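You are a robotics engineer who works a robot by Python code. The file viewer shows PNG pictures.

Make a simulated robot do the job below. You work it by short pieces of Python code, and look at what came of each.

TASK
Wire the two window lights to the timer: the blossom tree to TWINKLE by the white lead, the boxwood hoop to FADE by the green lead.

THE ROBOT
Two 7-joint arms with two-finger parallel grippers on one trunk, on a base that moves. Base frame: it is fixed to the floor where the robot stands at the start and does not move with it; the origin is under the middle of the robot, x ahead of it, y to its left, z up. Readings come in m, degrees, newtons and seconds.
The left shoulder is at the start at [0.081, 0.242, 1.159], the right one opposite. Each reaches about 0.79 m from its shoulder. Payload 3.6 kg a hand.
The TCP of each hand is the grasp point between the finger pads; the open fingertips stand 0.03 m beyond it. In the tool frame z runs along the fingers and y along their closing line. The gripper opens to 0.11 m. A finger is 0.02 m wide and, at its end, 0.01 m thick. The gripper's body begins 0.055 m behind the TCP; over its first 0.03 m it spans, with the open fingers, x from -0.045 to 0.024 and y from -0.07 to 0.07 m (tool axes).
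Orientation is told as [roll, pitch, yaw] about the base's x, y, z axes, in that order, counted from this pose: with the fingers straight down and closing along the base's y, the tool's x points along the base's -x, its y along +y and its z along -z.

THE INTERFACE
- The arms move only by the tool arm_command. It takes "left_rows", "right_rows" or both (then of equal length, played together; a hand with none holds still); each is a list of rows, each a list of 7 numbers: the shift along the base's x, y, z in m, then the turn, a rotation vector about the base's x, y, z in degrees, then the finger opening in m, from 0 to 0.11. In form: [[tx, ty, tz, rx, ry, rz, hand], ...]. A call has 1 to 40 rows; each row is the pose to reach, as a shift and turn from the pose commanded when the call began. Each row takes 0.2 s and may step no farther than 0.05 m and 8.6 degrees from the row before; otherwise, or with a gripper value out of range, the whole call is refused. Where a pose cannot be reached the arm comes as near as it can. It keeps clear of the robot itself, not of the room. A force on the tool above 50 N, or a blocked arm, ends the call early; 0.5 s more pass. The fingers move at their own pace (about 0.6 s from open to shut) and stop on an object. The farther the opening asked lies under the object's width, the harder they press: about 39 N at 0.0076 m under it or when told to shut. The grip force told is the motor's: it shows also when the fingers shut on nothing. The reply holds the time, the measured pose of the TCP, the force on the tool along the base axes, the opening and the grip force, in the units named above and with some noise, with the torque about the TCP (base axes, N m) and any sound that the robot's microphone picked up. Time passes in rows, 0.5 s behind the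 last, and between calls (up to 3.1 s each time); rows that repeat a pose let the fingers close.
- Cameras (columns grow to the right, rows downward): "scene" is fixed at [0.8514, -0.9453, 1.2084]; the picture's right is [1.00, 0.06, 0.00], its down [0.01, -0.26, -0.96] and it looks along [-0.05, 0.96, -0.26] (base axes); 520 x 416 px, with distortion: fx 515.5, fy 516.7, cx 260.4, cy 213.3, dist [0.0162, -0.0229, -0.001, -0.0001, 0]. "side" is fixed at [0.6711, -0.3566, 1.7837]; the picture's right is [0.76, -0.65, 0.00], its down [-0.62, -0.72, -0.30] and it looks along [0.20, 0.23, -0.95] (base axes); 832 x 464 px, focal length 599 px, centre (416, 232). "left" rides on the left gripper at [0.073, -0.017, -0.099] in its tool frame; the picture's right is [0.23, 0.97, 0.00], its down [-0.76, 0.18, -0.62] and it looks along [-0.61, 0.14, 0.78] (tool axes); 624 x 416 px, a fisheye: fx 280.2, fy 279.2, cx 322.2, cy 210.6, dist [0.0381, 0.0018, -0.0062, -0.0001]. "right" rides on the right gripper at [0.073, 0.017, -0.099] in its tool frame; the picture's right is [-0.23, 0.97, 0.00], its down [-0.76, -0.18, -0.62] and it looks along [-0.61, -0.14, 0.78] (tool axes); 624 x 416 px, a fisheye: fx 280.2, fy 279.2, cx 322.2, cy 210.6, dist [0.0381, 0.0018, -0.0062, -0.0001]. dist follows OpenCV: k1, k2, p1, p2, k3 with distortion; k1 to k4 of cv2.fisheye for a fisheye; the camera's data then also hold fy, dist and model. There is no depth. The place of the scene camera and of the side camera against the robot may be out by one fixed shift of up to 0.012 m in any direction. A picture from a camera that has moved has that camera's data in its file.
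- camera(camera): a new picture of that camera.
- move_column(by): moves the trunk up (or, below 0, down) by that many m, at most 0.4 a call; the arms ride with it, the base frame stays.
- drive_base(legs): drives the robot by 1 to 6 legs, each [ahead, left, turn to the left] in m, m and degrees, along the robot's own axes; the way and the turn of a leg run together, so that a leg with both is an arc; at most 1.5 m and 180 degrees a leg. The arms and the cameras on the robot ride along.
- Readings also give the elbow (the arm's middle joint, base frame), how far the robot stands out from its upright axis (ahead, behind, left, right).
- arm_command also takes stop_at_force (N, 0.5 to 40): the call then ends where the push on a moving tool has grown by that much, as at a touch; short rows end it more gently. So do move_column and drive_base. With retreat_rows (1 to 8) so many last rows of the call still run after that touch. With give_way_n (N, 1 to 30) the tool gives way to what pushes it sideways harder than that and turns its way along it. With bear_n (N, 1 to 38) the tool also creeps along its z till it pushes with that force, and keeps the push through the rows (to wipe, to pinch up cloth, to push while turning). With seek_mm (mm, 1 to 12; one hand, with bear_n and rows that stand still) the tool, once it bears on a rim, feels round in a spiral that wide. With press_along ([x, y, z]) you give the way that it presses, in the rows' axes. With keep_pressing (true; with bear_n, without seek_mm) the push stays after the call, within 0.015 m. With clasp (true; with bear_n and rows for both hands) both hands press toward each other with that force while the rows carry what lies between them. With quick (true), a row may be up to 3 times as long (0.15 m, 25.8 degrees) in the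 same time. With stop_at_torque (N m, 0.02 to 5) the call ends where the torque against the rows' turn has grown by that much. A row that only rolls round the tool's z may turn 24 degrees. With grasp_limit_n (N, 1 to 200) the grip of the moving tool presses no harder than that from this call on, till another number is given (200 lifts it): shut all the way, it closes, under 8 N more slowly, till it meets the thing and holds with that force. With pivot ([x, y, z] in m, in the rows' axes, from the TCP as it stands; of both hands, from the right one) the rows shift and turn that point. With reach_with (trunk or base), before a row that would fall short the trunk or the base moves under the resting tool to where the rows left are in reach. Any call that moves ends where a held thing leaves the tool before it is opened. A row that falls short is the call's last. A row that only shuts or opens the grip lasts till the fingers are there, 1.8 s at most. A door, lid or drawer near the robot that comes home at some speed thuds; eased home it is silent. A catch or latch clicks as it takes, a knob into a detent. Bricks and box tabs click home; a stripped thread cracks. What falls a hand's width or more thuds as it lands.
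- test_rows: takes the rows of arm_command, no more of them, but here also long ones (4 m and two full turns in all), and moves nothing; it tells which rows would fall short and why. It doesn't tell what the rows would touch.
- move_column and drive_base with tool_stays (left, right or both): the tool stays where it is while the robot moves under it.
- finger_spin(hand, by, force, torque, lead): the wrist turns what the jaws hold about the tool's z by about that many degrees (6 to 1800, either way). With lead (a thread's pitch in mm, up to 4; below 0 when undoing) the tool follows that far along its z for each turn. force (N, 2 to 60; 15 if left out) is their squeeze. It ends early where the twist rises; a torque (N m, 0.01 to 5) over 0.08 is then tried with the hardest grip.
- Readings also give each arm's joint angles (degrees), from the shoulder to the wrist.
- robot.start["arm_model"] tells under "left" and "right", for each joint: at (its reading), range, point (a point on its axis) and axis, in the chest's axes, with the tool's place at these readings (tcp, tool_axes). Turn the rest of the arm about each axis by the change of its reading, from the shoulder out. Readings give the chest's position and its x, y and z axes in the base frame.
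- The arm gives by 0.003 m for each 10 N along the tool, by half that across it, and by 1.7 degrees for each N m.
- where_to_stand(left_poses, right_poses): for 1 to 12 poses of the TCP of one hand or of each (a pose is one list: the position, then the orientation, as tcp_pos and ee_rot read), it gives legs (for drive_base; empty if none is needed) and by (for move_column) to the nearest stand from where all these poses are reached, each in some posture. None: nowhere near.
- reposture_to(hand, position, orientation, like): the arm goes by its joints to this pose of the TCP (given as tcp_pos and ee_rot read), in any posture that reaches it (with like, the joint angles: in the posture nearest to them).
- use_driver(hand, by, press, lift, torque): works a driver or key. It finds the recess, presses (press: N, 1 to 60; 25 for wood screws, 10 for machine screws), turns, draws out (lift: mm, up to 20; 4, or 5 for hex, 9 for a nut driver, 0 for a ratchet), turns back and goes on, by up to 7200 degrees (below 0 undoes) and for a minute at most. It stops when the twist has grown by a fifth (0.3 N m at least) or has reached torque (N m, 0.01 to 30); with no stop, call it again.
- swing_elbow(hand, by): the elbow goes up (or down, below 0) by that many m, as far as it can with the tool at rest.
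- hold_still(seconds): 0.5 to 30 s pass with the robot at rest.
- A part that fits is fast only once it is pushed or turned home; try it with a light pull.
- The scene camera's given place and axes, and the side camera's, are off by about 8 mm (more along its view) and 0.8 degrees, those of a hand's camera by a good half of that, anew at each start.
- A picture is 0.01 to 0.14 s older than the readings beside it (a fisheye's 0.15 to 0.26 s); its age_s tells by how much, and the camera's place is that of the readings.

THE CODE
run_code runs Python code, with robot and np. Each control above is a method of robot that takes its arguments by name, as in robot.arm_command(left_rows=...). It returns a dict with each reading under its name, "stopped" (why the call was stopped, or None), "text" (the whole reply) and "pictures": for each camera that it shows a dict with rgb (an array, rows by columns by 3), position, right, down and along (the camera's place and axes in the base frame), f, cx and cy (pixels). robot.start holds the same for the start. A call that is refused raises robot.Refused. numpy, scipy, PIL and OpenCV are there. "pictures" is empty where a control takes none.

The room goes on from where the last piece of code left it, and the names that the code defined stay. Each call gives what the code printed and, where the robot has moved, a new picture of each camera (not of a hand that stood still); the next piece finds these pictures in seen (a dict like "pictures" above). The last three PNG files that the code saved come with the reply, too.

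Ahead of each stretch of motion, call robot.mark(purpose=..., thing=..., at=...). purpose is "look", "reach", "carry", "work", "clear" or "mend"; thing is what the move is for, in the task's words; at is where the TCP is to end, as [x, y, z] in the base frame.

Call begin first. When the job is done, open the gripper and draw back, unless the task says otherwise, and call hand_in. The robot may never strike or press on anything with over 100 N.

Request:
begin()

```text
The code runs in /workdir/runs/start0.
time: 0.0
left_tcp_pos: [0.5024, 0.1913, 1.0435]
left_ee_rot: [0.0, 0.1, -0.1]
left_wrist_force: [0.2, 0.3, 0.3]
left_moment: [-0.04, 0.0, 0.0]
left_grip_width: 0.11
left_gripper_force: 0.1
left_joint angles: [105.6, 40.6, -84.0, 100.0, 138.4, -122.5, 102.5]
left_elbow: [0.3382, 0.4249, 1.1835]
right_tcp_pos: [0.3648, -0.1923, 1.0873]
right_ee_rot: [0.0, 0.1, -0.1]
right_wrist_force: [0.4, -0.2, 0.0]
right_moment: [-0.03, 0.0, -0.03]
right_grip_width: 0.11
right_gripper_force: 0.1
right_joint angles: [112.1, 50.8, -78.1, 129.3, -114.9, 126.4, -143.4]
right_elbow: [0.2936, -0.4655, 1.2136]
trunk travel left (down, up): [-0.275, 0.488]
robot x, y, heading: [0.0001, -0.0047, 0.1]
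stands out: [0.558, 0.27, 0.49, 0.532]
chest position: [0.062, -0.0004, 1.1614]
chest axes: [[0.9852, 0.0, -0.1713], [0.0, 1.0, 0.0], [0.1713, 0.0, 0.9852]]
at 0 s; pictures: scene, right, left, side
```

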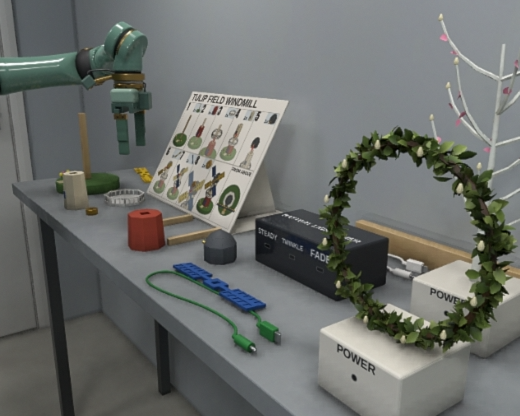

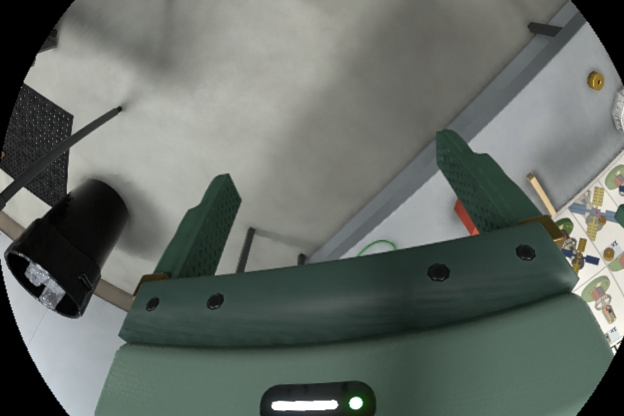

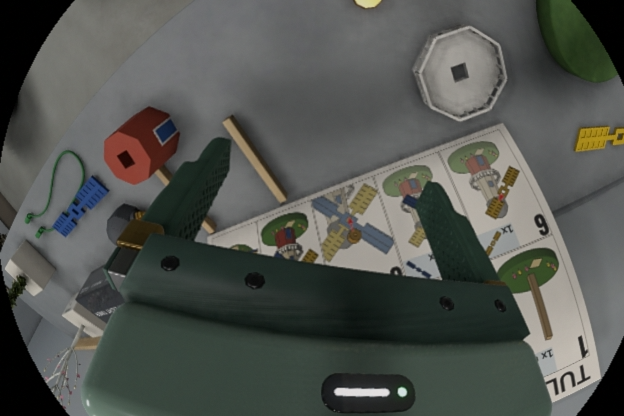

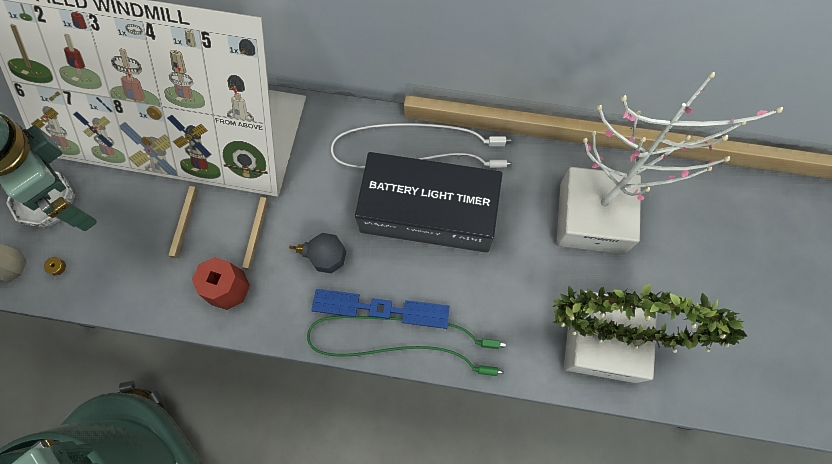

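```python
import cv2, json
from PIL import Image
S=robot.start
print(S.keys())
for k,p in S['pictures'].items():
    print(k,{a:(b if a!='rgb' else b.shape) for a,b in p.items()})
print(S['arm_model'])
def crop(p,x0,y0,x1,y1,s,name,grid=None):
    rgb=p['rgb'] if isinstance(p,dict) else p
    im=cv2.resize(np.ascontiguousarray(rgb[y0:y1,x0:x1]),None,fx=s,fy=s,interpolation=cv2.INTER_CUBIC)
    if grid:
        for x in range((x0//grid+1)*grid,x1,grid):
            X=int((x-x0+.5)*s); cv2.line(im,(X,0),(X,8),(255,255,0),1); cv2.putText(im,str(x),(X-12,20),0,0.4,(255,255,0),1)
        for y in range((y0//grid+1)*grid,y1,grid):
            Y=int((y-y0+.5)*s); cv2.line(im,(0,Y),(8,Y),(255,255,0),1); cv2.putText(im,str(y),(10,Y+4),0,0.4,(255,255,0),1)
    Image.fromarray(im).save(name)
    return im
P0=S['pictures']
crop(P0['side'],290,80,560,400,4,'a.png',20)
crop(P0['scene'],130,180,520,416,3,'b.png',20)
crop(P0['side'],520,50,832,400,3,'c.png',20)
```

```text
dict_keys(['stopped', 'text', 'time', 'left_tcp_pos', 'left_ee_rot', 'left_wrist_force', 'left_moment', 'left_grip_width', 'left_gripper_force', 'left_joint angles', 'left_elbow', 'right_tcp_pos', 'right_ee_rot', 'right_wrist_force', 'right_moment', 'right_grip_width', 'right_gripper_force', 'right_joint angles', 'right_elbow', 'trunk travel left (down, up)', 'robot x, y, heading', 'stands out', 'chest position', 'chest axes', 'pictures', 'arm_model'])
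scene {'position': array([ 0.8514, -0.9453,  1.2084]), 'right': array([0.9985, 0.0554, 0.    ]), 'down': array([ 0.0145, -0.2624, -0.9649]), 'along': array([-0.0534,  0.9634, -0.2628]), 'f': 515.5, 'cx': 260.4, 'cy': 213.3, 'fy': 516.7, 'dist': array([ 0.0162, -0.0229, -0.001 , -0.0001,  0.    ]), 'model': 'radial', 'age_s': 0.049, 'rgb': (416, 520, 3)}
right {'position': array([ 0.2929, -0.1733,  1.187 ]), 'right': array([2.290e-01, 9.734e-01, 5.000e-04]), 'down': array([ 0.7606, -0.1792,  0.6239]), 'along': array([ 0.6075, -0.1425, -0.7815]), 'f': 280.2, 'cx': 322.2, 'cy': 210.6, 'fy': 279.2, 'dist': array([ 0.0381,  0.0018, -0.0062, -0.0001]), 'model': 'fisheye', 'age_s': 0.253, 'rgb': (416, 624, 3)}
left {'position': array([0.4281, 0.1734, 1.1425]), 'right': array([-2.265e-01,  9.740e-01,  2.000e-04]), 'down': array([0.7626, 0.1771, 0.6221]), 'along': array([ 0.6059,  0.1411, -0.7829]), 'f': 280.2, 'cx': 322.2, 'cy': 210.6, 'fy': 279.2, 'dist': array([ 0.0381,  0.0018, -0.0062, -0.0001]), 'model': 'fisheye', 'age_s': 0.236, 'rgb': (416, 624, 3)}
side {'position': array([ 0.6711, -0.3566,  1.7837]), 'right': array([ 0.7587, -0.6514,  0.    ]), 'down': array([-0.6212, -0.7236, -0.301 ]), 'along': array([ 0.1961,  0.2284, -0.9536]), 'f': 599.2, 'cx': 416.0, 'cy': 232.0, 'age_s': 0.021, 'rgb': (464, 832, 3)}
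{'left': {'at': [105.56, 40.61, -84.04, 100.0, 138.37, -122.47, 102.46], 'range': [[-66.0, 170.0], [-23.0, 147.0], [-147.0, 147.0], [2.0, 144.0], [-164.0, 164.0], [-164.0, 164.0], [-172.0, 172.0]], 'point': [[0.0193, 0.1737, 0.0002], [0.0193, 0.2417, 0.0002], [0.0877, 0.3026, 0.0193], [0.2648, 0.4228, 0.0718], [0.3312, 0.3587, 0.1007], [0.4212, 0.191, 0.1465], [0.4306, 0.191, 0.0924]], 'axis': [[0.0, -1.0, 0.0], [-0.2687, 0.0, 0.9632], [-0.7312, -0.6509, -0.204], [0.3323, -0.0788, -0.9399], [-0.4597, 0.8566, -0.2343], [-0.9187, 0.1862, 0.3482], [-0.171, -0.0001, 0.9853]], 'slides': [False, False, False, False, False, False, False], 'tcp': [0.4537, 0.191, -0.0407], 'tool_axes': [[-0.9853, -0.0007, -0.171], [-0.0007, 1.0, 0.0], [0.171, 0.0001, -0.9853]]}, 'right': {'at': [112.11, 50.77, -78.05, 129.26, -114.86, 126.42, -143.38], 'range': [[-66.0, 170.0], [-23.0, 147.0], [-147.0, 147.0], [2.0, 144.0], [-164.0, 164.0], [-164.0, 164.0], [-172.0, 172.0]], 'point': [[0.0193, -0.1737, 0.0002], [0.0193, -0.2417, 0.0002], [0.0741, -0.3142, 0.0225], [0.2202, -0.4653, 0.0885], [0.2553, -0.3821, 0.1228], [0.2774, -0.1923, 0.1657], [0.2868, -0.1922, 0.1115]], 'axis': [[0.0, -1.0, 0.0], [0.3769, 0.0, -0.9262], [0.5857, -0.7747, 0.2384], [-0.5173, -0.1309, 0.8457], [0.1124, 0.9693, 0.2188], [-0.4221, 0.6961, -0.5808], [0.1723, 0.0011, -0.985]], 'slides': [False, False, False, False, False, False, False], 'tcp': [0.3101, -0.1921, -0.0215], 'tool_axes': [[-0.985, 0.001, -0.1723], [0.0008, 1.0, 0.0013], [0.1723, 0.0011, -0.985]]}}
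at 0 s; pictures: a.png, b.png, c.png
```

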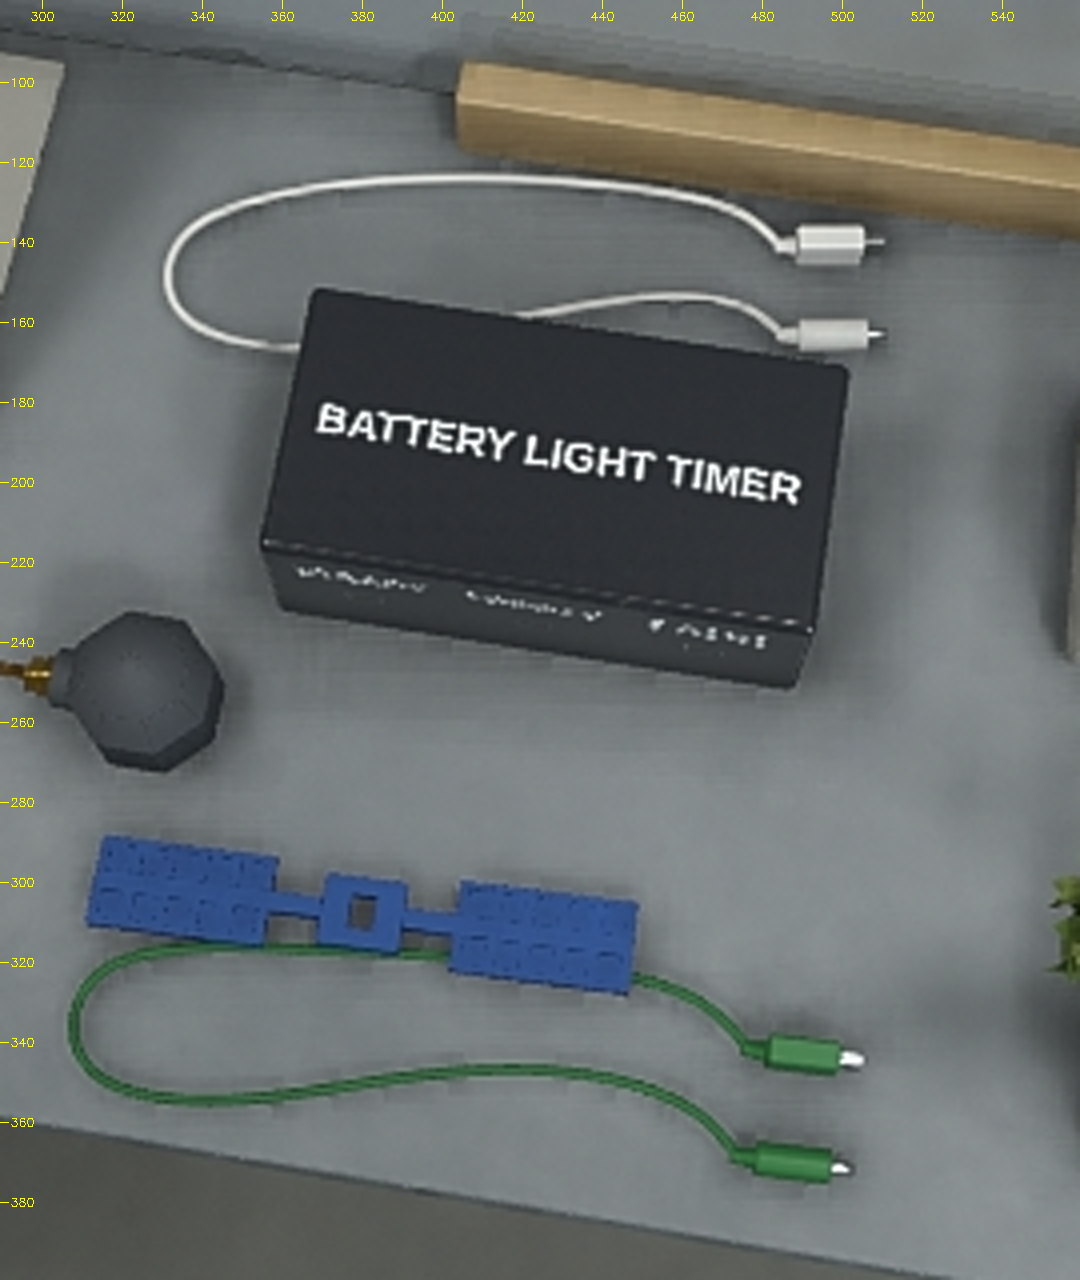

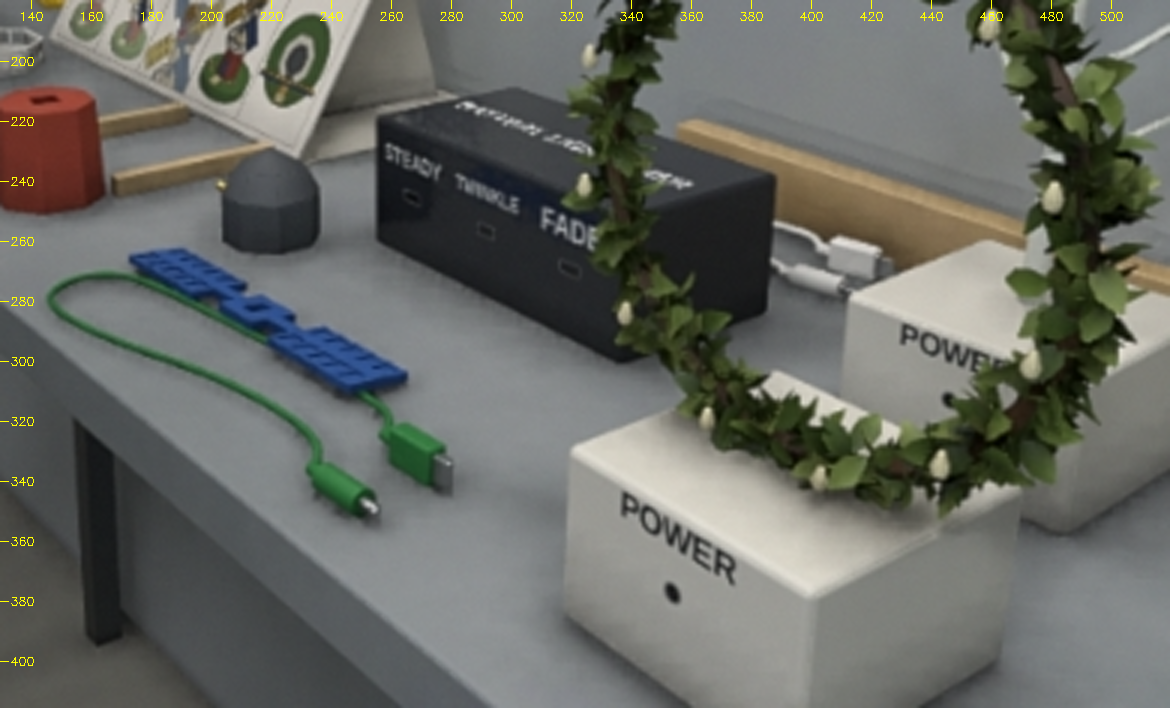

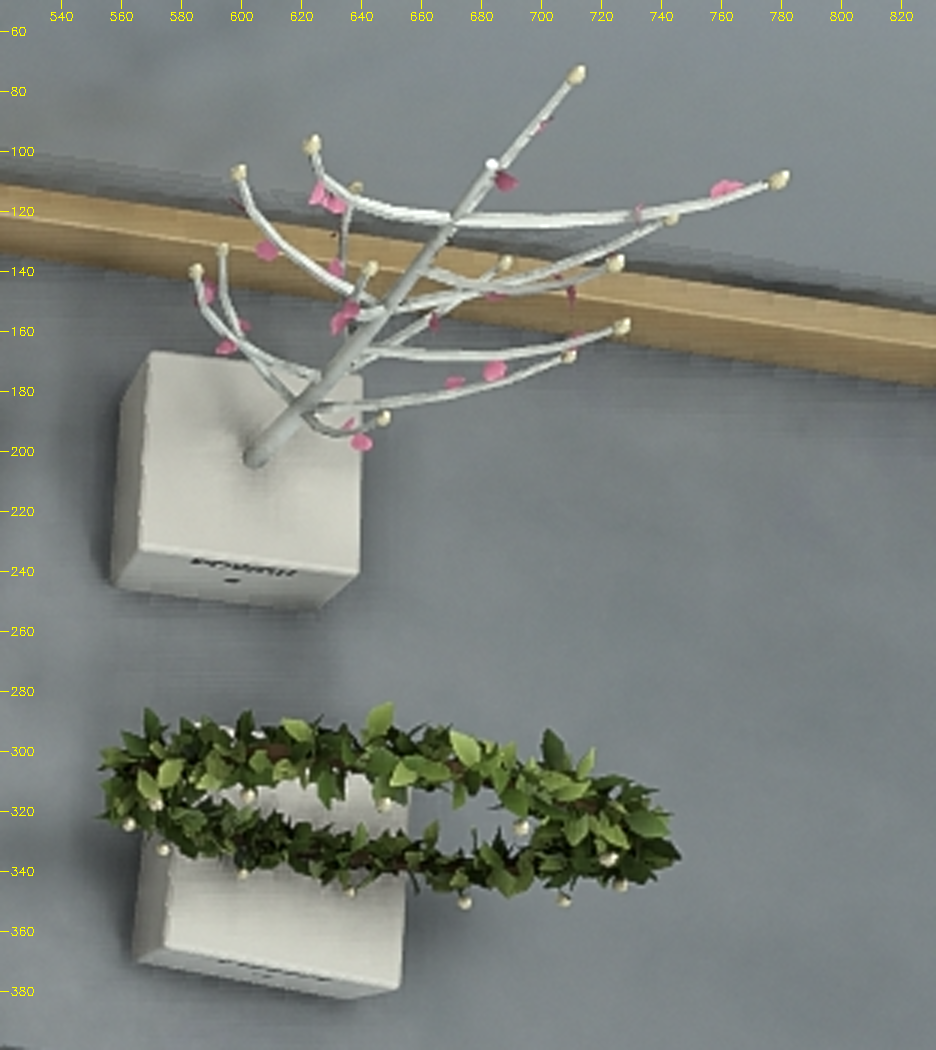

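```python
def avg(cam,n=8):
    ps=[robot.camera(camera=cam)['pictures'][cam] for _ in range(n)]
    p=dict(ps[-1]); p['rgb']=np.mean([q['rgb'].astype(float) for q in ps],0).round().astype(np.uint8)
    return p
r=robot.camera(camera='side'); print(r['text'])
A={c:avg(c) for c in ['scene','side']}
def gam(p,g=0.6):
    return (255*(p['rgb']/255.)**g).astype(np.uint8)
crop(A['scene'],205,285,305,365,10,'a.png',10)
crop(gam(A['scene']),245,200,440,310,6,'b.png',10)
i1=crop(A['side'],465,120,525,180,10,'c.png',10)
i2=crop(A['side'],460,328,520,388,10,'c.png',10)
Image.fromarray(np.hstack([i1,i2])).save('c.png')
```

```text
taken
at 0 s; pictures: a.png, b.png, c.png
```

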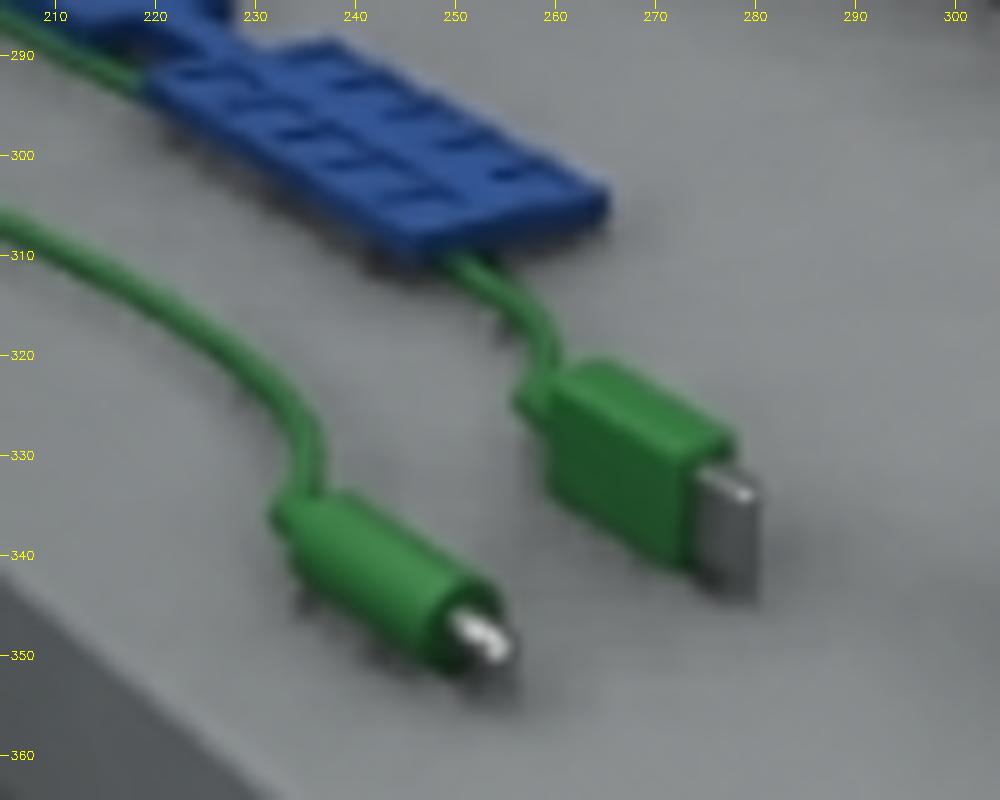

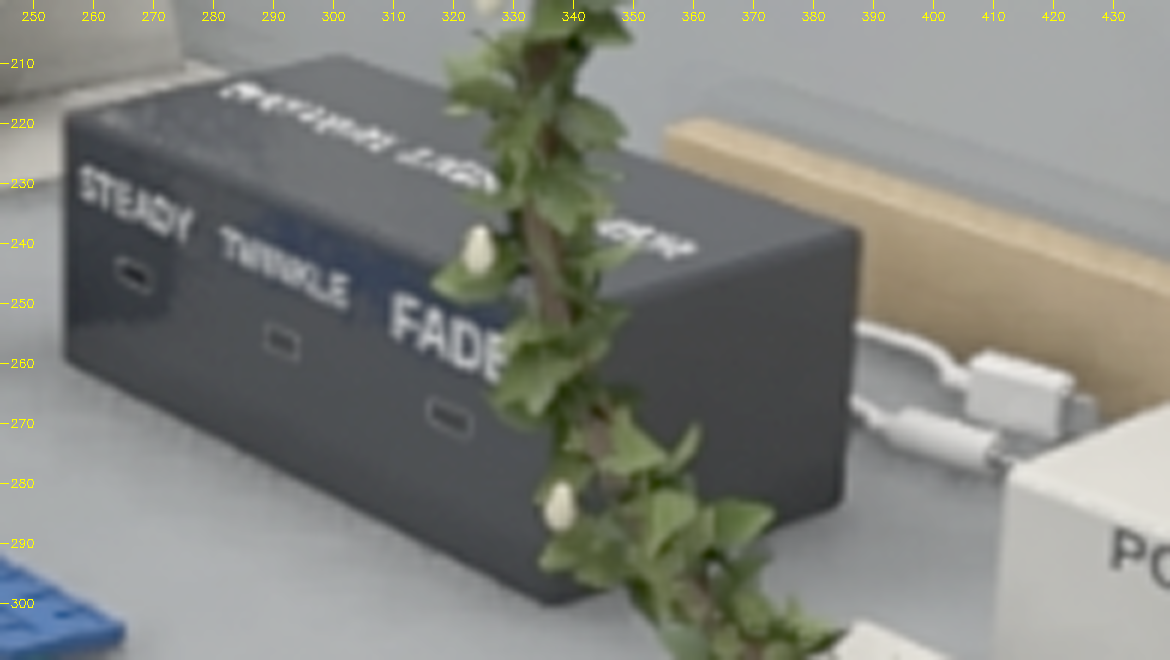

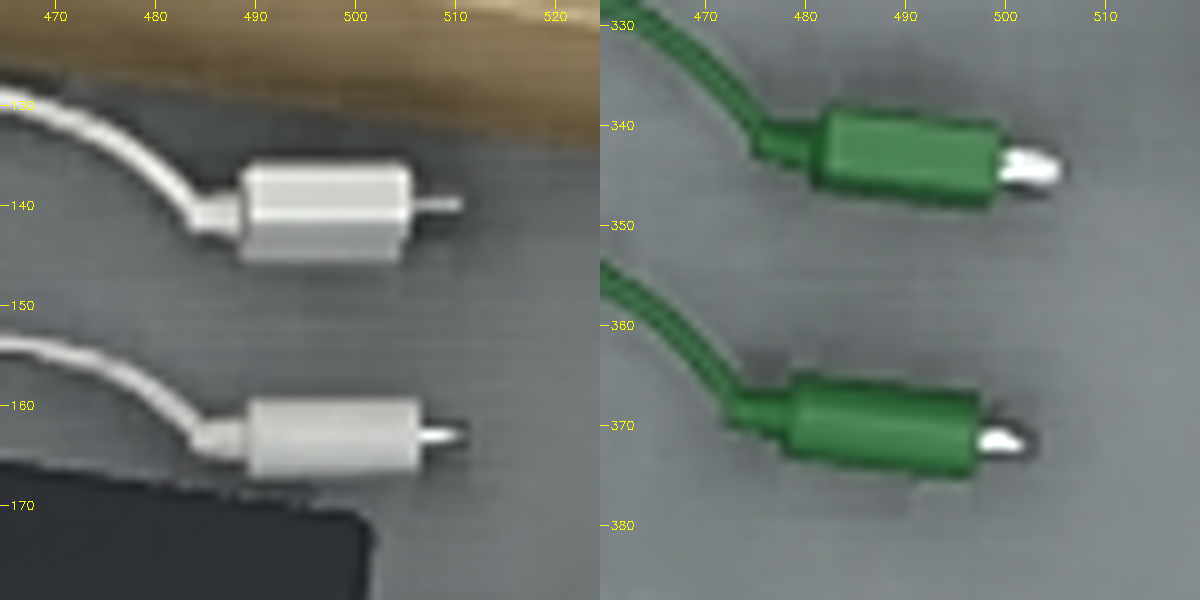

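```python
from scipy.spatial.transform import Rotation as Rot
from scipy.optimize import least_squares
np.set_printoptions(precision=4,suppress=True,linewidth=160)
def Kof(p): return np.array([[p['f'],0,p['cx']],[0,p.get('fy',p['f']),p['cy']],[0,0,1.]])
def Rc(p): return np.array([p['right'],p['down'],p['along']],float)
def ray(p,u,v):
    K=Kof(p); pt=np.array([[[u,v]]],float)
    if p.get('model')=='fisheye':
        x,y=(u-K[0,2])/K[0,0],(v-K[1,2])/K[1,1]; td=np.hypot(x,y); t=td; k=p['dist']
        for _ in range(20): t=td/(1+k[0]*t**2+k[1]*t**4+k[2]*t**6+k[3]*t**8)
        d=np.array([np.sin(t)*x/max(td,1e-12),np.sin(t)*y/max(td,1e-12),np.cos(t)])
    else:
        n=cv2.undistortPoints(pt,K,np.array(p.get('dist',np.zeros(5)),float))[0,0]; d=np.array([n[0],n[1],1])
    d=Rc(p).T@d
    return np.array(p['position'],float),d/np.linalg.norm(d)
def proj(p,X):
    X=np.atleast_2d(np.array(X,float)); c=(X-p['position'])@Rc(p).T; K=Kof(p)
    if p.get('model')=='fisheye':
        r=np.hypot(c[:,0],c[:,1]); t=np.arctan2(r,c[:,2]); k=p['dist']
        td=t*(1+k[0]*t**2+k[1]*t**4+k[2]*t**6+k[3]*t**8); r=np.maximum(r,1e-12)
        return np.stack([K[0,0]*td*c[:,0]/r+K[0,2],K[1,1]*td*c[:,1]/r+K[1,2]],1)
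    return cv2.projectPoints(c,np.zeros(3),np.zeros(3),K,np.array(p.get('dist',np.zeros(5)),float))[0][:,0]
def tri(*obs):
    M=np.zeros((3,3));b=np.zeros(3);rs=[ray(*o) for o in obs]
    for o,d in rs:
        Q=np.eye(3)-np.outer(d,d);M+=Q;b+=Q@o
    X=np.linalg.solve(M,b)
    return X,[round(float(np.linalg.norm(np.cross(X-o,d))),4) for o,d in rs]
def onz(p,u,v,z):
    o,d=ray(p,u,v); return o+d*(z-o[2])/d[2]
sc,sd=A['scene'],A['side']
pairs={'timer FL top':((255.5,218.5),(355,215.5)),'timer FL bot':((255.5,259.5),(360,231.5)),'timer FR bot':((336.5,300.5),(488,251)),
'timer BR top':((388,238),(501.5,171)),'timer BL top':((301,208.5),(368,151.5)),
'g usb tip top':((279.5,333),(505.5,344.3)),'g barrel tip':((254.5,349.5),(502.5,371.8)),'g barrel rear':((232.5,335.5),(472.5,368.5)),'g usb rear':((256.5,324),(475,341.5)),
'w usb tip top':((426.5,266),(510.5,139.8)),'hoop FL top':((319.5,330),(575,365)),'hoop FR top':((401,379),(653,378)),'hoop hole':((353.5,377),(607.5,375)),'hoop FL bot':((317.5,384.5),(564,370)),
'tree FL top':((412,278),(566.5,232)),'tree hole':((446,313),(597,243)),'tree FR bot':((483,357.5),(627,252.5)),'sail corner':((265,304),(448.5,305)),'tree top':((503,45),(683.5,104.5)),'batten top':((355.5,222),(403.5,104))}
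T={}
for k,(a,b) in pairs.items():
    X,e=tri((sc,*a),(sd,*b)); T[k]=X; print(k,X,e)
```

```text
timer FL top [ 0.7921 -0.0829  0.963 ] [0.003, 0.003]
timer FL bot [ 0.7921 -0.0836  0.8876] [0.0028, 0.0028]
timer FR bot [ 0.9232 -0.2376  0.883 ] [0.0018, 0.0018]
timer BR top [ 1.0039 -0.1696  0.9587] [0.0039, 0.0039]
timer BL top [ 0.8715 -0.0171  0.9645] [0.004, 0.004]
g usb tip top [ 0.8421 -0.3605  0.8938] [0.0009, 0.0009]
g barrel tip [ 0.8127 -0.3868  0.8851] [0.0006, 0.0006]
g barrel rear [ 0.7825 -0.3546  0.8855] [0.0006, 0.0006]
g usb rear [ 0.8114 -0.3281  0.8887] [0.0007, 0.0007]
w usb tip top [ 1.0785 -0.1248  0.8963] [0.0047, 0.0047]
hoop FL top [ 0.8859 -0.4431  0.943 ] [0.001, 0.001]
hoop FR top [ 0.9553 -0.5256  0.9398] [0.0008, 0.0008]
hoop hole [ 0.9182 -0.4858  0.9148] [0.001, 0.001]
hoop FL bot [ 0.8853 -0.4444  0.8776] [0.0012, 0.0012]
tree FL top [ 1.0137 -0.2999  0.946 ] [0.0027, 0.0027]
tree hole [ 1.0486 -0.3403  0.9163] [0.0029, 0.0029]
tree FR bot [ 1.0862 -0.3808  0.8798] [0.0005, 0.0005]
sail corner [ 0.8189 -0.2613  0.886 ] [0.0013, 0.0013]
tree top [ 1.0909 -0.3019  1.2346] [0.0068, 0.0068]
batten top [0.9778 0.0259 0.9272] [0.005, 0.005]
at 0 s; pictures: none, as the robot has not moved
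```

```python
H=np.radians(40.3)
RT=np.array([[np.cos(H),np.sin(H),0],[-np.sin(H),np.cos(H),0],[0,0,1]])
tb=lambda X:np.asarray(X,float)@RT.T   # base->table (a,l,z)
bt=lambda X:np.asarray(X,float)@RT
for k,X in T.items(): print(k,tb(X))
A['right']=avg('right',4);A['left']=avg('left',4)
pr=A['right']
for n,uv in {'tripod foot':(121,108),'bin base':(110,185),'bin base2':(128,213),'mat corner':(73,117),'leg1':(530,25),'leg2':(252,229),'leg3':(302,255),'x':(52,40)}.items():
    X=onz(pr,*uv,0);print(n,X,tb(X))
for n,uv in {'edge1':(0,310),'edge2':(416,381),'edge3':(830,443),'back1':(310,90),'back2':(400,102),'batten foot':(404,117),'batten foot2':(830,177),'w usb':(497,143),'w barrel':(498,164),'leg':(685,428)}.items():
    X=onz(sd,*uv,0.881);print(n,tb(X))
crop(gam(pr),0,0,624,416,2,'a.png',40)
crop(A['scene'],300,0,520,360,3,'b.png',20)
crop(A['scene'],0,0,200,200,5,'c.png',20)
```

```text
timer FL top [ 0.5505 -0.5756  0.963 ]
timer FL bot [ 0.55   -0.5761  0.8876]
timer FR bot [ 0.5505 -0.7783  0.883 ]
timer BR top [ 0.6559 -0.7787  0.9587]
timer BL top [ 0.6536 -0.5767  0.9645]
g usb tip top [ 0.4091 -0.8196  0.8938]
g barrel tip [ 0.3697 -0.8206  0.8851]
g barrel rear [ 0.3674 -0.7766  0.8855]
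g usb rear [ 0.4066 -0.775   0.8887]
w usb tip top [ 0.7418 -0.7928  0.8963]
hoop FL top [ 0.3891 -0.911   0.943 ]
hoop FR top [ 0.3887 -1.0188  0.9398]
hoop hole [ 0.3861 -0.9644  0.9148]
hoop FL bot [ 0.3878 -0.9115  0.8776]
tree FL top [ 0.5791 -0.8843  0.946 ]
tree hole [ 0.5796 -0.9378  0.9163]
tree FR bot [ 0.5821 -0.9929  0.8798]
sail corner [ 0.4555 -0.7289  0.886 ]
tree top [ 0.6368 -0.9358  1.2346]
batten top [ 0.7625 -0.6127  0.9272]
tripod foot [ 0.3525 -1.2096  0.    ] [-0.5135 -1.1505  0.    ]
bin base [ 0.728  -1.5925  0.    ] [-0.4748 -1.6854  0.    ]
bin base2 [ 0.9502 -1.6017  0.    ] [-0.3113 -1.8362  0.    ]
mat corner [ 0.2597 -1.57    0.    ] [-0.8174 -1.3653  0.    ]
leg1 [0.3965 0.7514 0.    ] [0.7884 0.3166 0.    ]
leg2 [ 1.2559 -0.8206  0.    ] [ 0.4271 -1.4382  0.    ]
leg3 [ 1.5347 -0.595   0.    ] [ 0.7857 -1.4464  0.    ]
x [-0.18   -1.4689  0.    ] [-1.0874 -1.0039  0.    ]
edge1 [ 0.3407 -0.0573  0.881 ]
edge2 [ 0.3366 -0.6972  0.881 ]
edge3 [ 0.3445 -1.292   0.881 ]
back1 [ 0.7852 -0.4424  0.881 ]
back2 [ 0.7867 -0.598   0.881 ]
batten foot [ 0.7597 -0.6094  0.881 ]
batten foot2 [ 0.7612 -1.3116  0.881 ]
w usb [ 0.7365 -0.7694  0.881 ]
w barrel [ 0.6991 -0.7755  0.881 ]
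leg [ 0.3325 -1.0879  0.881 ]
at 0 s; pictures: a.png, b.png, c.png
```

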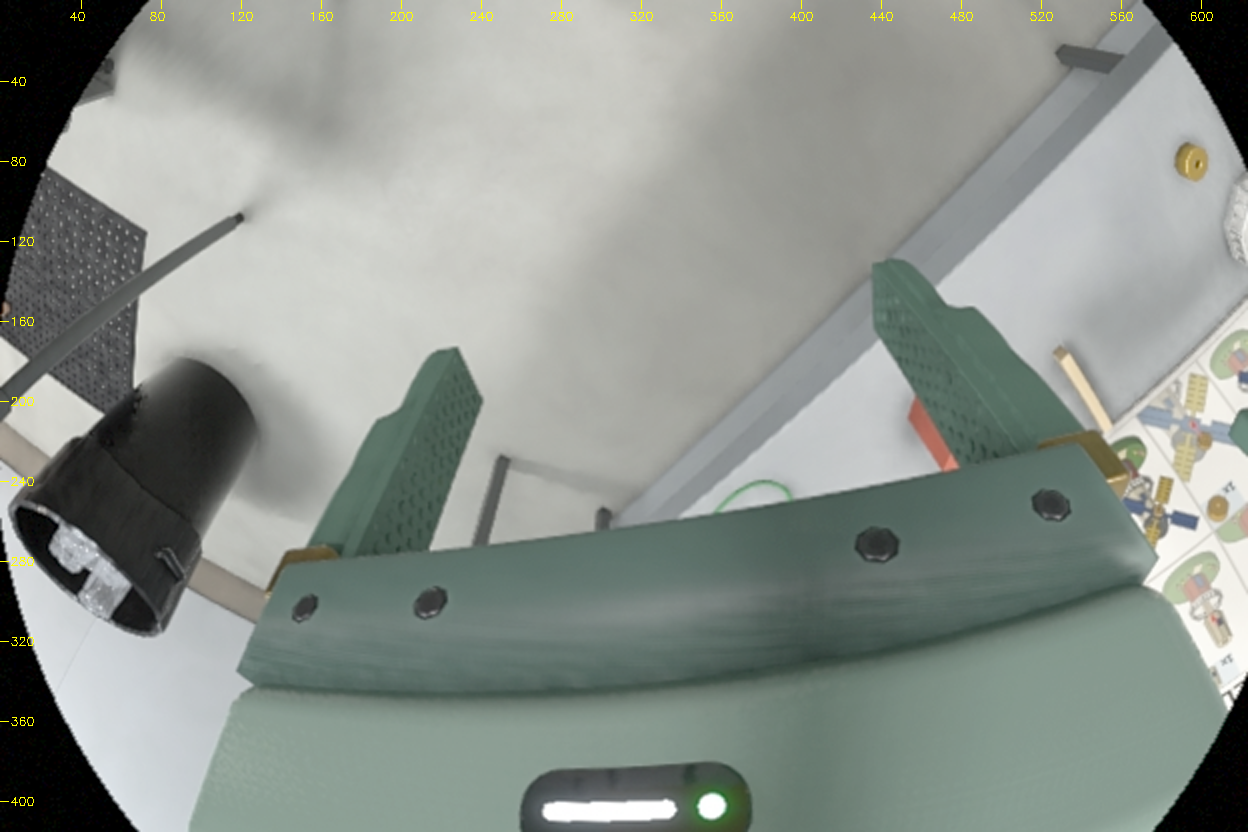

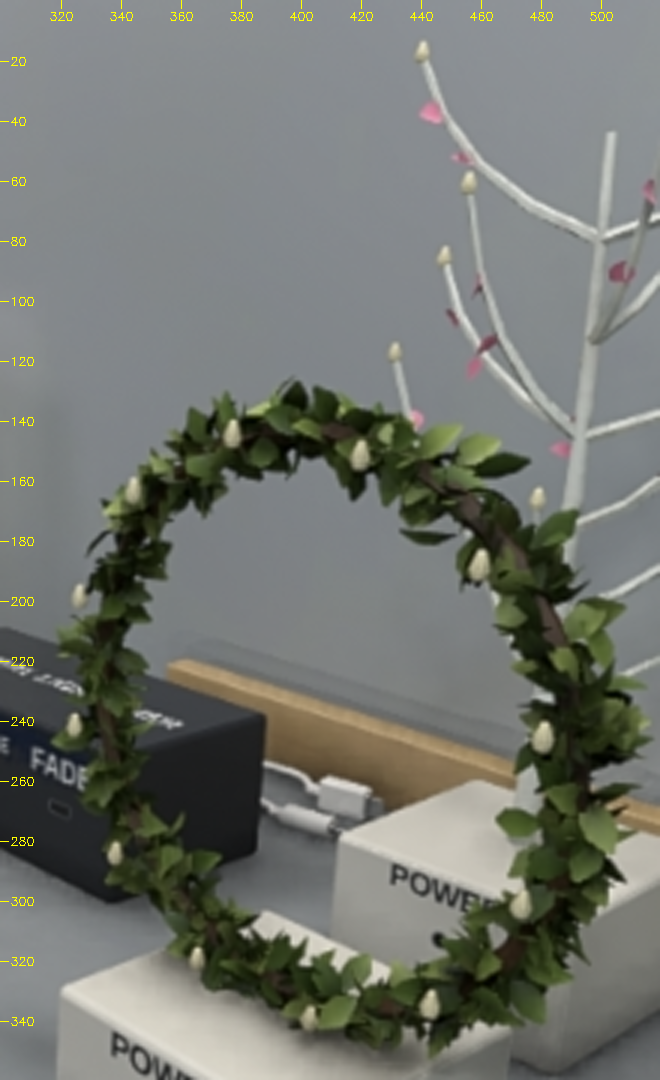

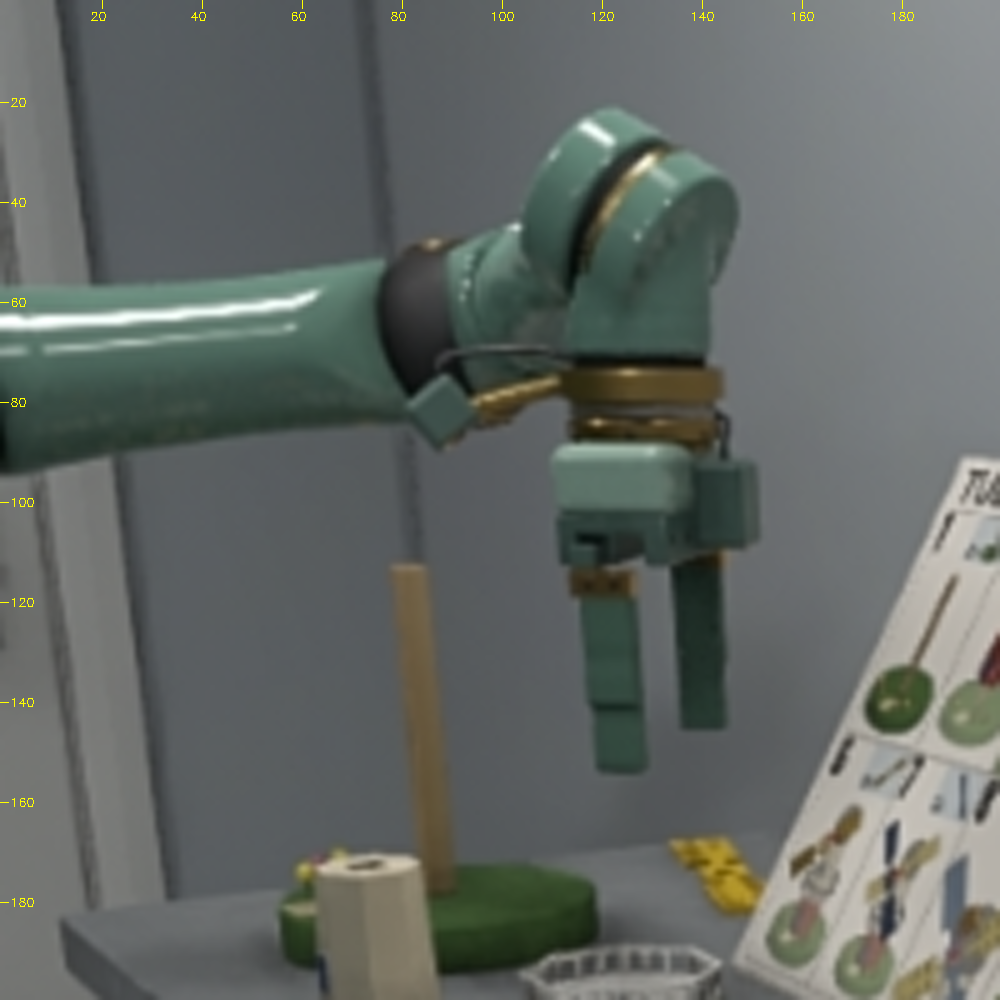

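```python
crop(gam(A['scene'],0.5),0,240,280,416,4,'a.png',20)
crop(gam(A['side'],0.8),260,60,480,160,5,'b.png',20)
crop(gam(A['left'],0.6),0,0,624,416,2,'c.png',40)
def toolR(rot):  # tool axes (columns) in base
    return Rot.from_euler('xyz',rot,degrees=True).as_matrix()@np.diag([-1,1,-1.])
for h in ['left','right']:
    R=toolR(S[h+'_ee_rot']);p=np.array(S[h+'_tcp_pos']);c=S['pictures'][h]
    print(h,R.T@(c['position']-p),(Rc(c)@R))
R=toolR(S['right_ee_rot']);p=np.array(S['right_tcp_pos'])
for n,uv in {'railL0':(142,283),'railR0':(540,222),'railL1':(118,335),'railR1':(578,283),'bodyL':(117,350),'bodyR':(588,302)}.items():
    o,d=ray(S['pictures']['right'],*uv);o=R.T@(o-p);d=R.T@d
    print(n,o+d*(0.024-o[0])/d[0])
print(tb(onz(sd,685,428,0)))
```

```text
left [ 0.0744 -0.018  -0.0989] [[ 0.2282  0.9736  0.0002]
 [-0.7612  0.1784 -0.6234]
 [-0.607   0.1422  0.7818]]
right [ 0.0721  0.0189 -0.0996] [[-0.2273  0.9738 -0.0009]
 [-0.7598 -0.1779 -0.6252]
 [-0.6091 -0.1414  0.7804]]
railL0 [ 0.024  -0.0479 -0.057 ]
railR0 [ 0.024   0.0622 -0.0579]
railL1 [ 0.024  -0.0481 -0.0751]
railR1 [ 0.024   0.0611 -0.0768]
bodyL [ 0.024  -0.046  -0.0796]
bodyR [ 0.024   0.0608 -0.0816]
[ 0.3827 -1.4606  0.    ]
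at 0 s; pictures: a.png, b.png, c.png
```

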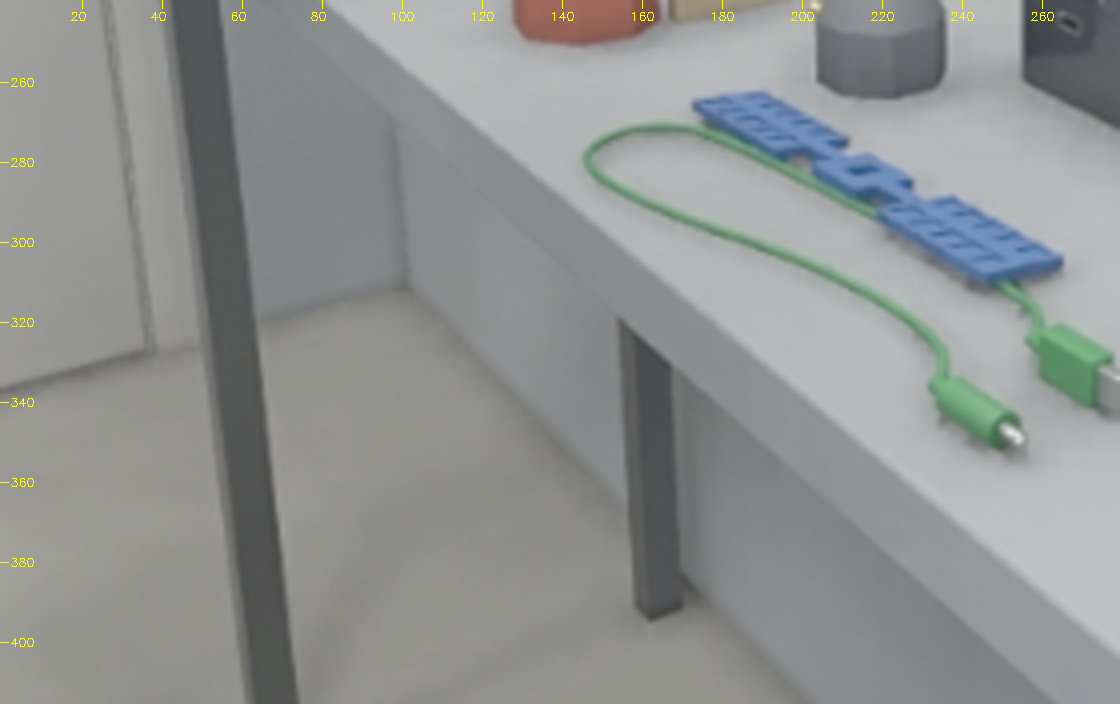

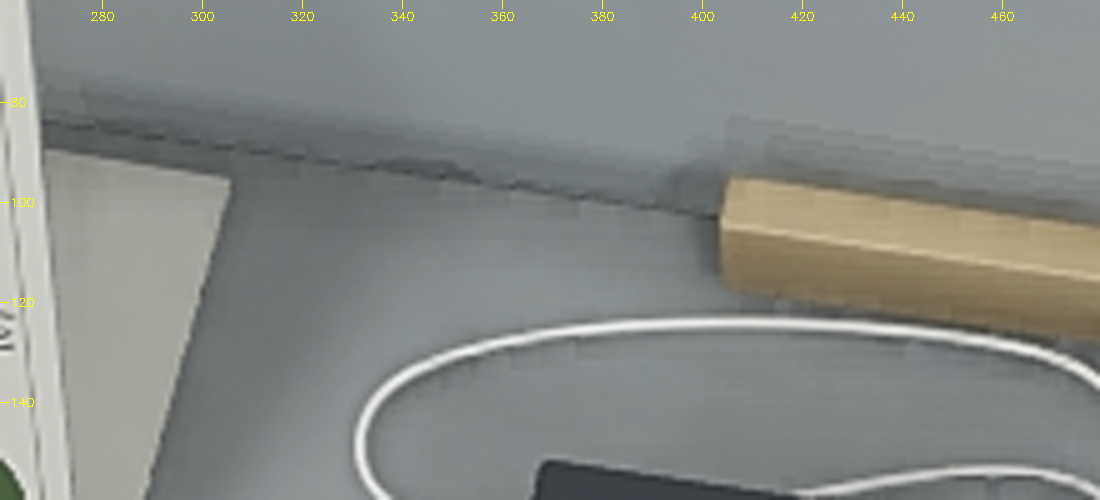

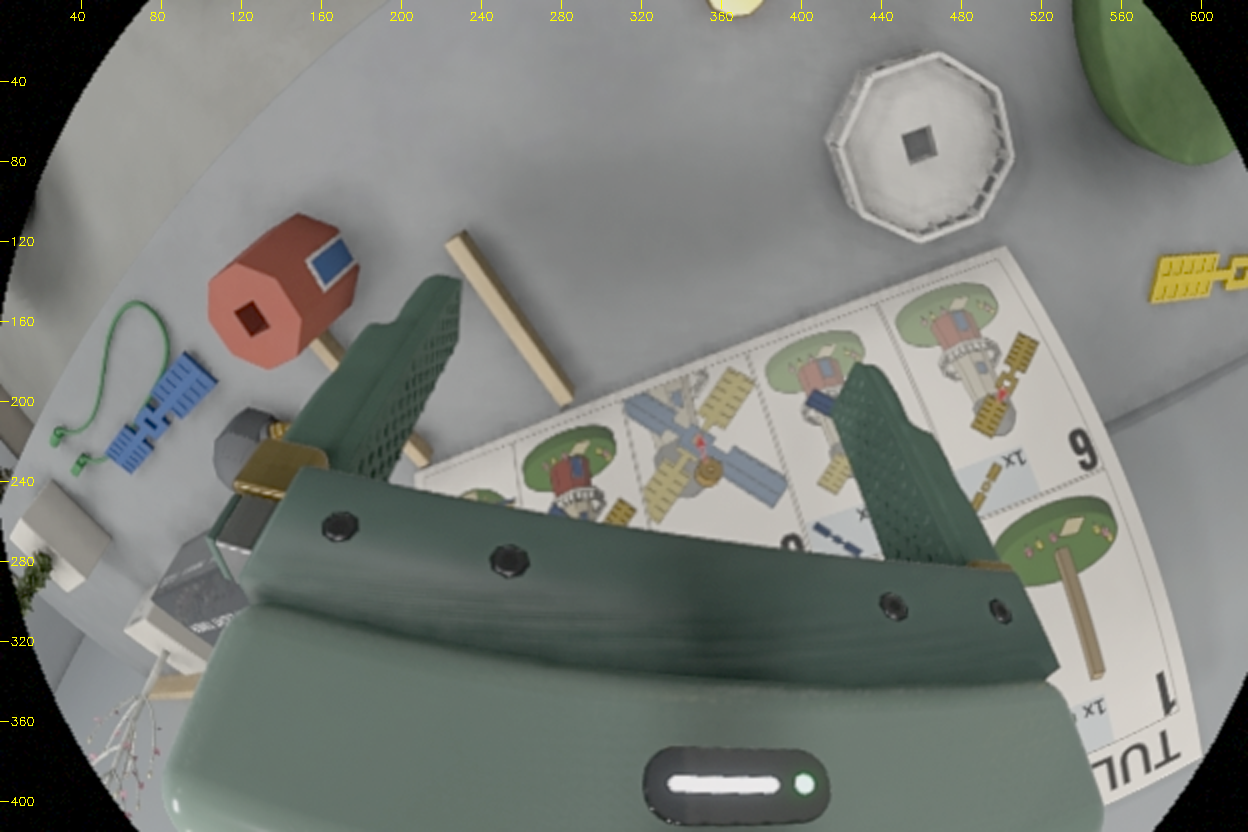

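```python
for uv in [(101,312),(150,362),(170,382),(200,414),(163,394),(170,391)]:
    print('floor',tb(onz(sc,*uv,0)))
tips={'t1':((440.5,16.5),(623.5,98)),'t2':((456,61),(599,107)),'t3':((448,85),(638,112)),'t4':((431,117),(593.5,133)),'t5':((479,165),(585,140))}
for k,(a,b) in tips.items():
    X,e=tri((sc,*a),(sd,*b));print(k,tb(X),e)
# side-only branch tips: print ray at a few heights
for uv in [(585,140),(593.5,133),(599,107),(623.5,98),(643,139),(647.5,189),(709,168.5),(727,158),(688,137),(724,137),(712,74)]:
    print(uv,[tb(onz(sd,*uv,z))[:2].round(3).tolist() for z in (1.05,1.1,1.15,1.2,1.25)])
def ona(p,u,v,a):
    o,d=ray(p,u,v);o=tb(o);d=tb(d);return o+d*(a-o[0])/d[0]
for k,(a,b) in {'b1':((337.5,284),(574,333)),'b2':((365.5,319),(600.5,341)),'b3':((402.5,339),(636,347)),'b4':((443,334.5),(674.5,350.5)),'b5':((473.5,301),(708,350)),'b6':((480.5,245.5),(726.5,344.5)),'b7':((459.5,187.5),(722.5,336)),'b8':((419.5,151),(693.5,325.5)),'b9':((377,144),(647.5,317.5)),'b10':((344,163),(602.5,315)),'b11':((326,198),(571.5,317.5)),'b12':((324,241),(562.5,324))}.items():
    X,e=tri((sc,*a),(sd,*b));print(k,tb(X),e)
print('hoop base back left',tb(onz(sc,387,304,0.942)),tb(onz(sd,586,291,0.942)))
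for h in ['left','right']:
    R=toolR(S[h+'_ee_rot']);p=np.array(S[h+'_tcp_pos']);c=S['pictures'][h]
    pts=np.array([[x,y,.03] for y in(-.055,.055) for x in (.01,-.01)])
    print(h,proj(c,pts@R.T+p))
i1=crop(gam(A['left']),190,120,260,200,6,'a.png',10);i2=crop(gam(A['left']),400,165,470,245,6,'a.png',10)
i3=crop(gam(A['right']),190,150,260,230,6,'a.png',10);i4=crop(gam(A['right']),420,115,490,195,6,'a.png',10)
Image.fromarray(np.vstack([np.hstack([i1,i2]),np.hstack([i3,i4])])).save('a.png')
```

```text
floor [0.8649 1.2038 0.    ]
floor [0.857 0.603 0.   ]
floor [0.8559 0.416  0.    ]
floor [0.8486 0.1669 0.    ]
floor [0.7963 0.3598 0.    ]
floor [0.8272 0.3609 0.    ]
t1 [ 0.6134 -0.8643  1.2695] [0.0077, 0.0077]
t2 [ 0.6408 -0.8634  1.2138] [0.0171, 0.0171]
t3 [ 0.6316 -0.888   1.1973] [0.0085, 0.0085]
t4 [ 0.6301 -0.8599  1.152 ] [0.0002, 0.0002]
t5 [ 0.6748 -0.8859  1.079 ] [0.0216, 0.0216]
(585, 140) [[0.674, -0.874], [0.648, -0.863], [0.621, -0.851], [0.594, -0.84], [0.567, -0.828]]
(593.5, 133) [[0.687, -0.885], [0.659, -0.873], [0.631, -0.861], [0.604, -0.848], [0.576, -0.836]]
(599, 107) [[0.727, -0.89], [0.697, -0.877], [0.667, -0.865], [0.636, -0.852], [0.606, -0.84]]
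(623.5, 98) [[0.747, -0.922], [0.715, -0.907], [0.683, -0.893], [0.652, -0.878], [0.62, -0.863]]
(643, 139) [[0.688, -0.952], [0.66, -0.935], [0.633, -0.918], [0.605, -0.901], [0.577, -0.885]]
(647.5, 189) [[0.616, -0.961], [0.593, -0.943], [0.571, -0.926], [0.548, -0.909], [0.525, -0.891]]
(709, 168.5) [[0.659, -1.04], [0.633, -1.017], [0.607, -0.995], [0.581, -0.972], [0.556, -0.949]]
(727, 158) [[0.678, -1.064], [0.651, -1.039], [0.624, -1.015], [0.597, -0.991], [0.57, -0.966]]
(688, 137) [[0.701, -1.011], [0.672, -0.991], [0.644, -0.97], [0.615, -0.949], [0.586, -0.928]]
(724, 137) [[0.708, -1.06], [0.679, -1.035], [0.65, -1.011], [0.621, -0.987], [0.592, -0.963]]
(712, 74) [[0.804, -1.042], [0.769, -1.02], [0.733, -0.997], [0.697, -0.974], [0.662, -0.951]]
b1 [ 0.4264 -0.8976  0.9815] [0.0018, 0.0018]
b2 [ 0.4259 -0.9405  0.9563] [0.002, 0.002]
b3 [ 0.4254 -0.9894  0.9546] [0.0017, 0.0017]
b4 [ 0.4249 -1.0324  0.9781] [0.0021, 0.0021]
b5 [ 0.4248 -1.0573  1.0203] [0.0023, 0.0023]
b6 [ 0.4257 -1.0568  1.0694] [0.0027, 0.0027]
b7 [ 0.4261 -1.0315  1.1135] [0.0034, 0.0034]
b8 [ 0.4272 -0.9882  1.1392] [0.0034, 0.0034]
b9 [ 0.4281 -0.9384  1.1402] [0.0034, 0.0034]
b10 [ 0.4281 -0.8965  1.1163] [0.0029, 0.0029]
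b11 [ 0.4283 -0.8718  1.0741] [0.0027, 0.0027]
b12 [ 0.4279 -0.8722  1.0246] [0.002, 0.002]
hoop base back left [ 0.5004 -0.9113  0.942 ] [ 0.4945 -0.918   0.942 ]
left [[222.8724 136.6056]
 [221.4649 169.4216]
 [422.9554 178.1124]
 [409.1169 205.5333]]
right [[218.5215 173.7206]
 [232.4593 201.4113]
 [419.0438 131.6253]
 [420.6851 164.84  ]]
at 0 s; pictures: a.png
```

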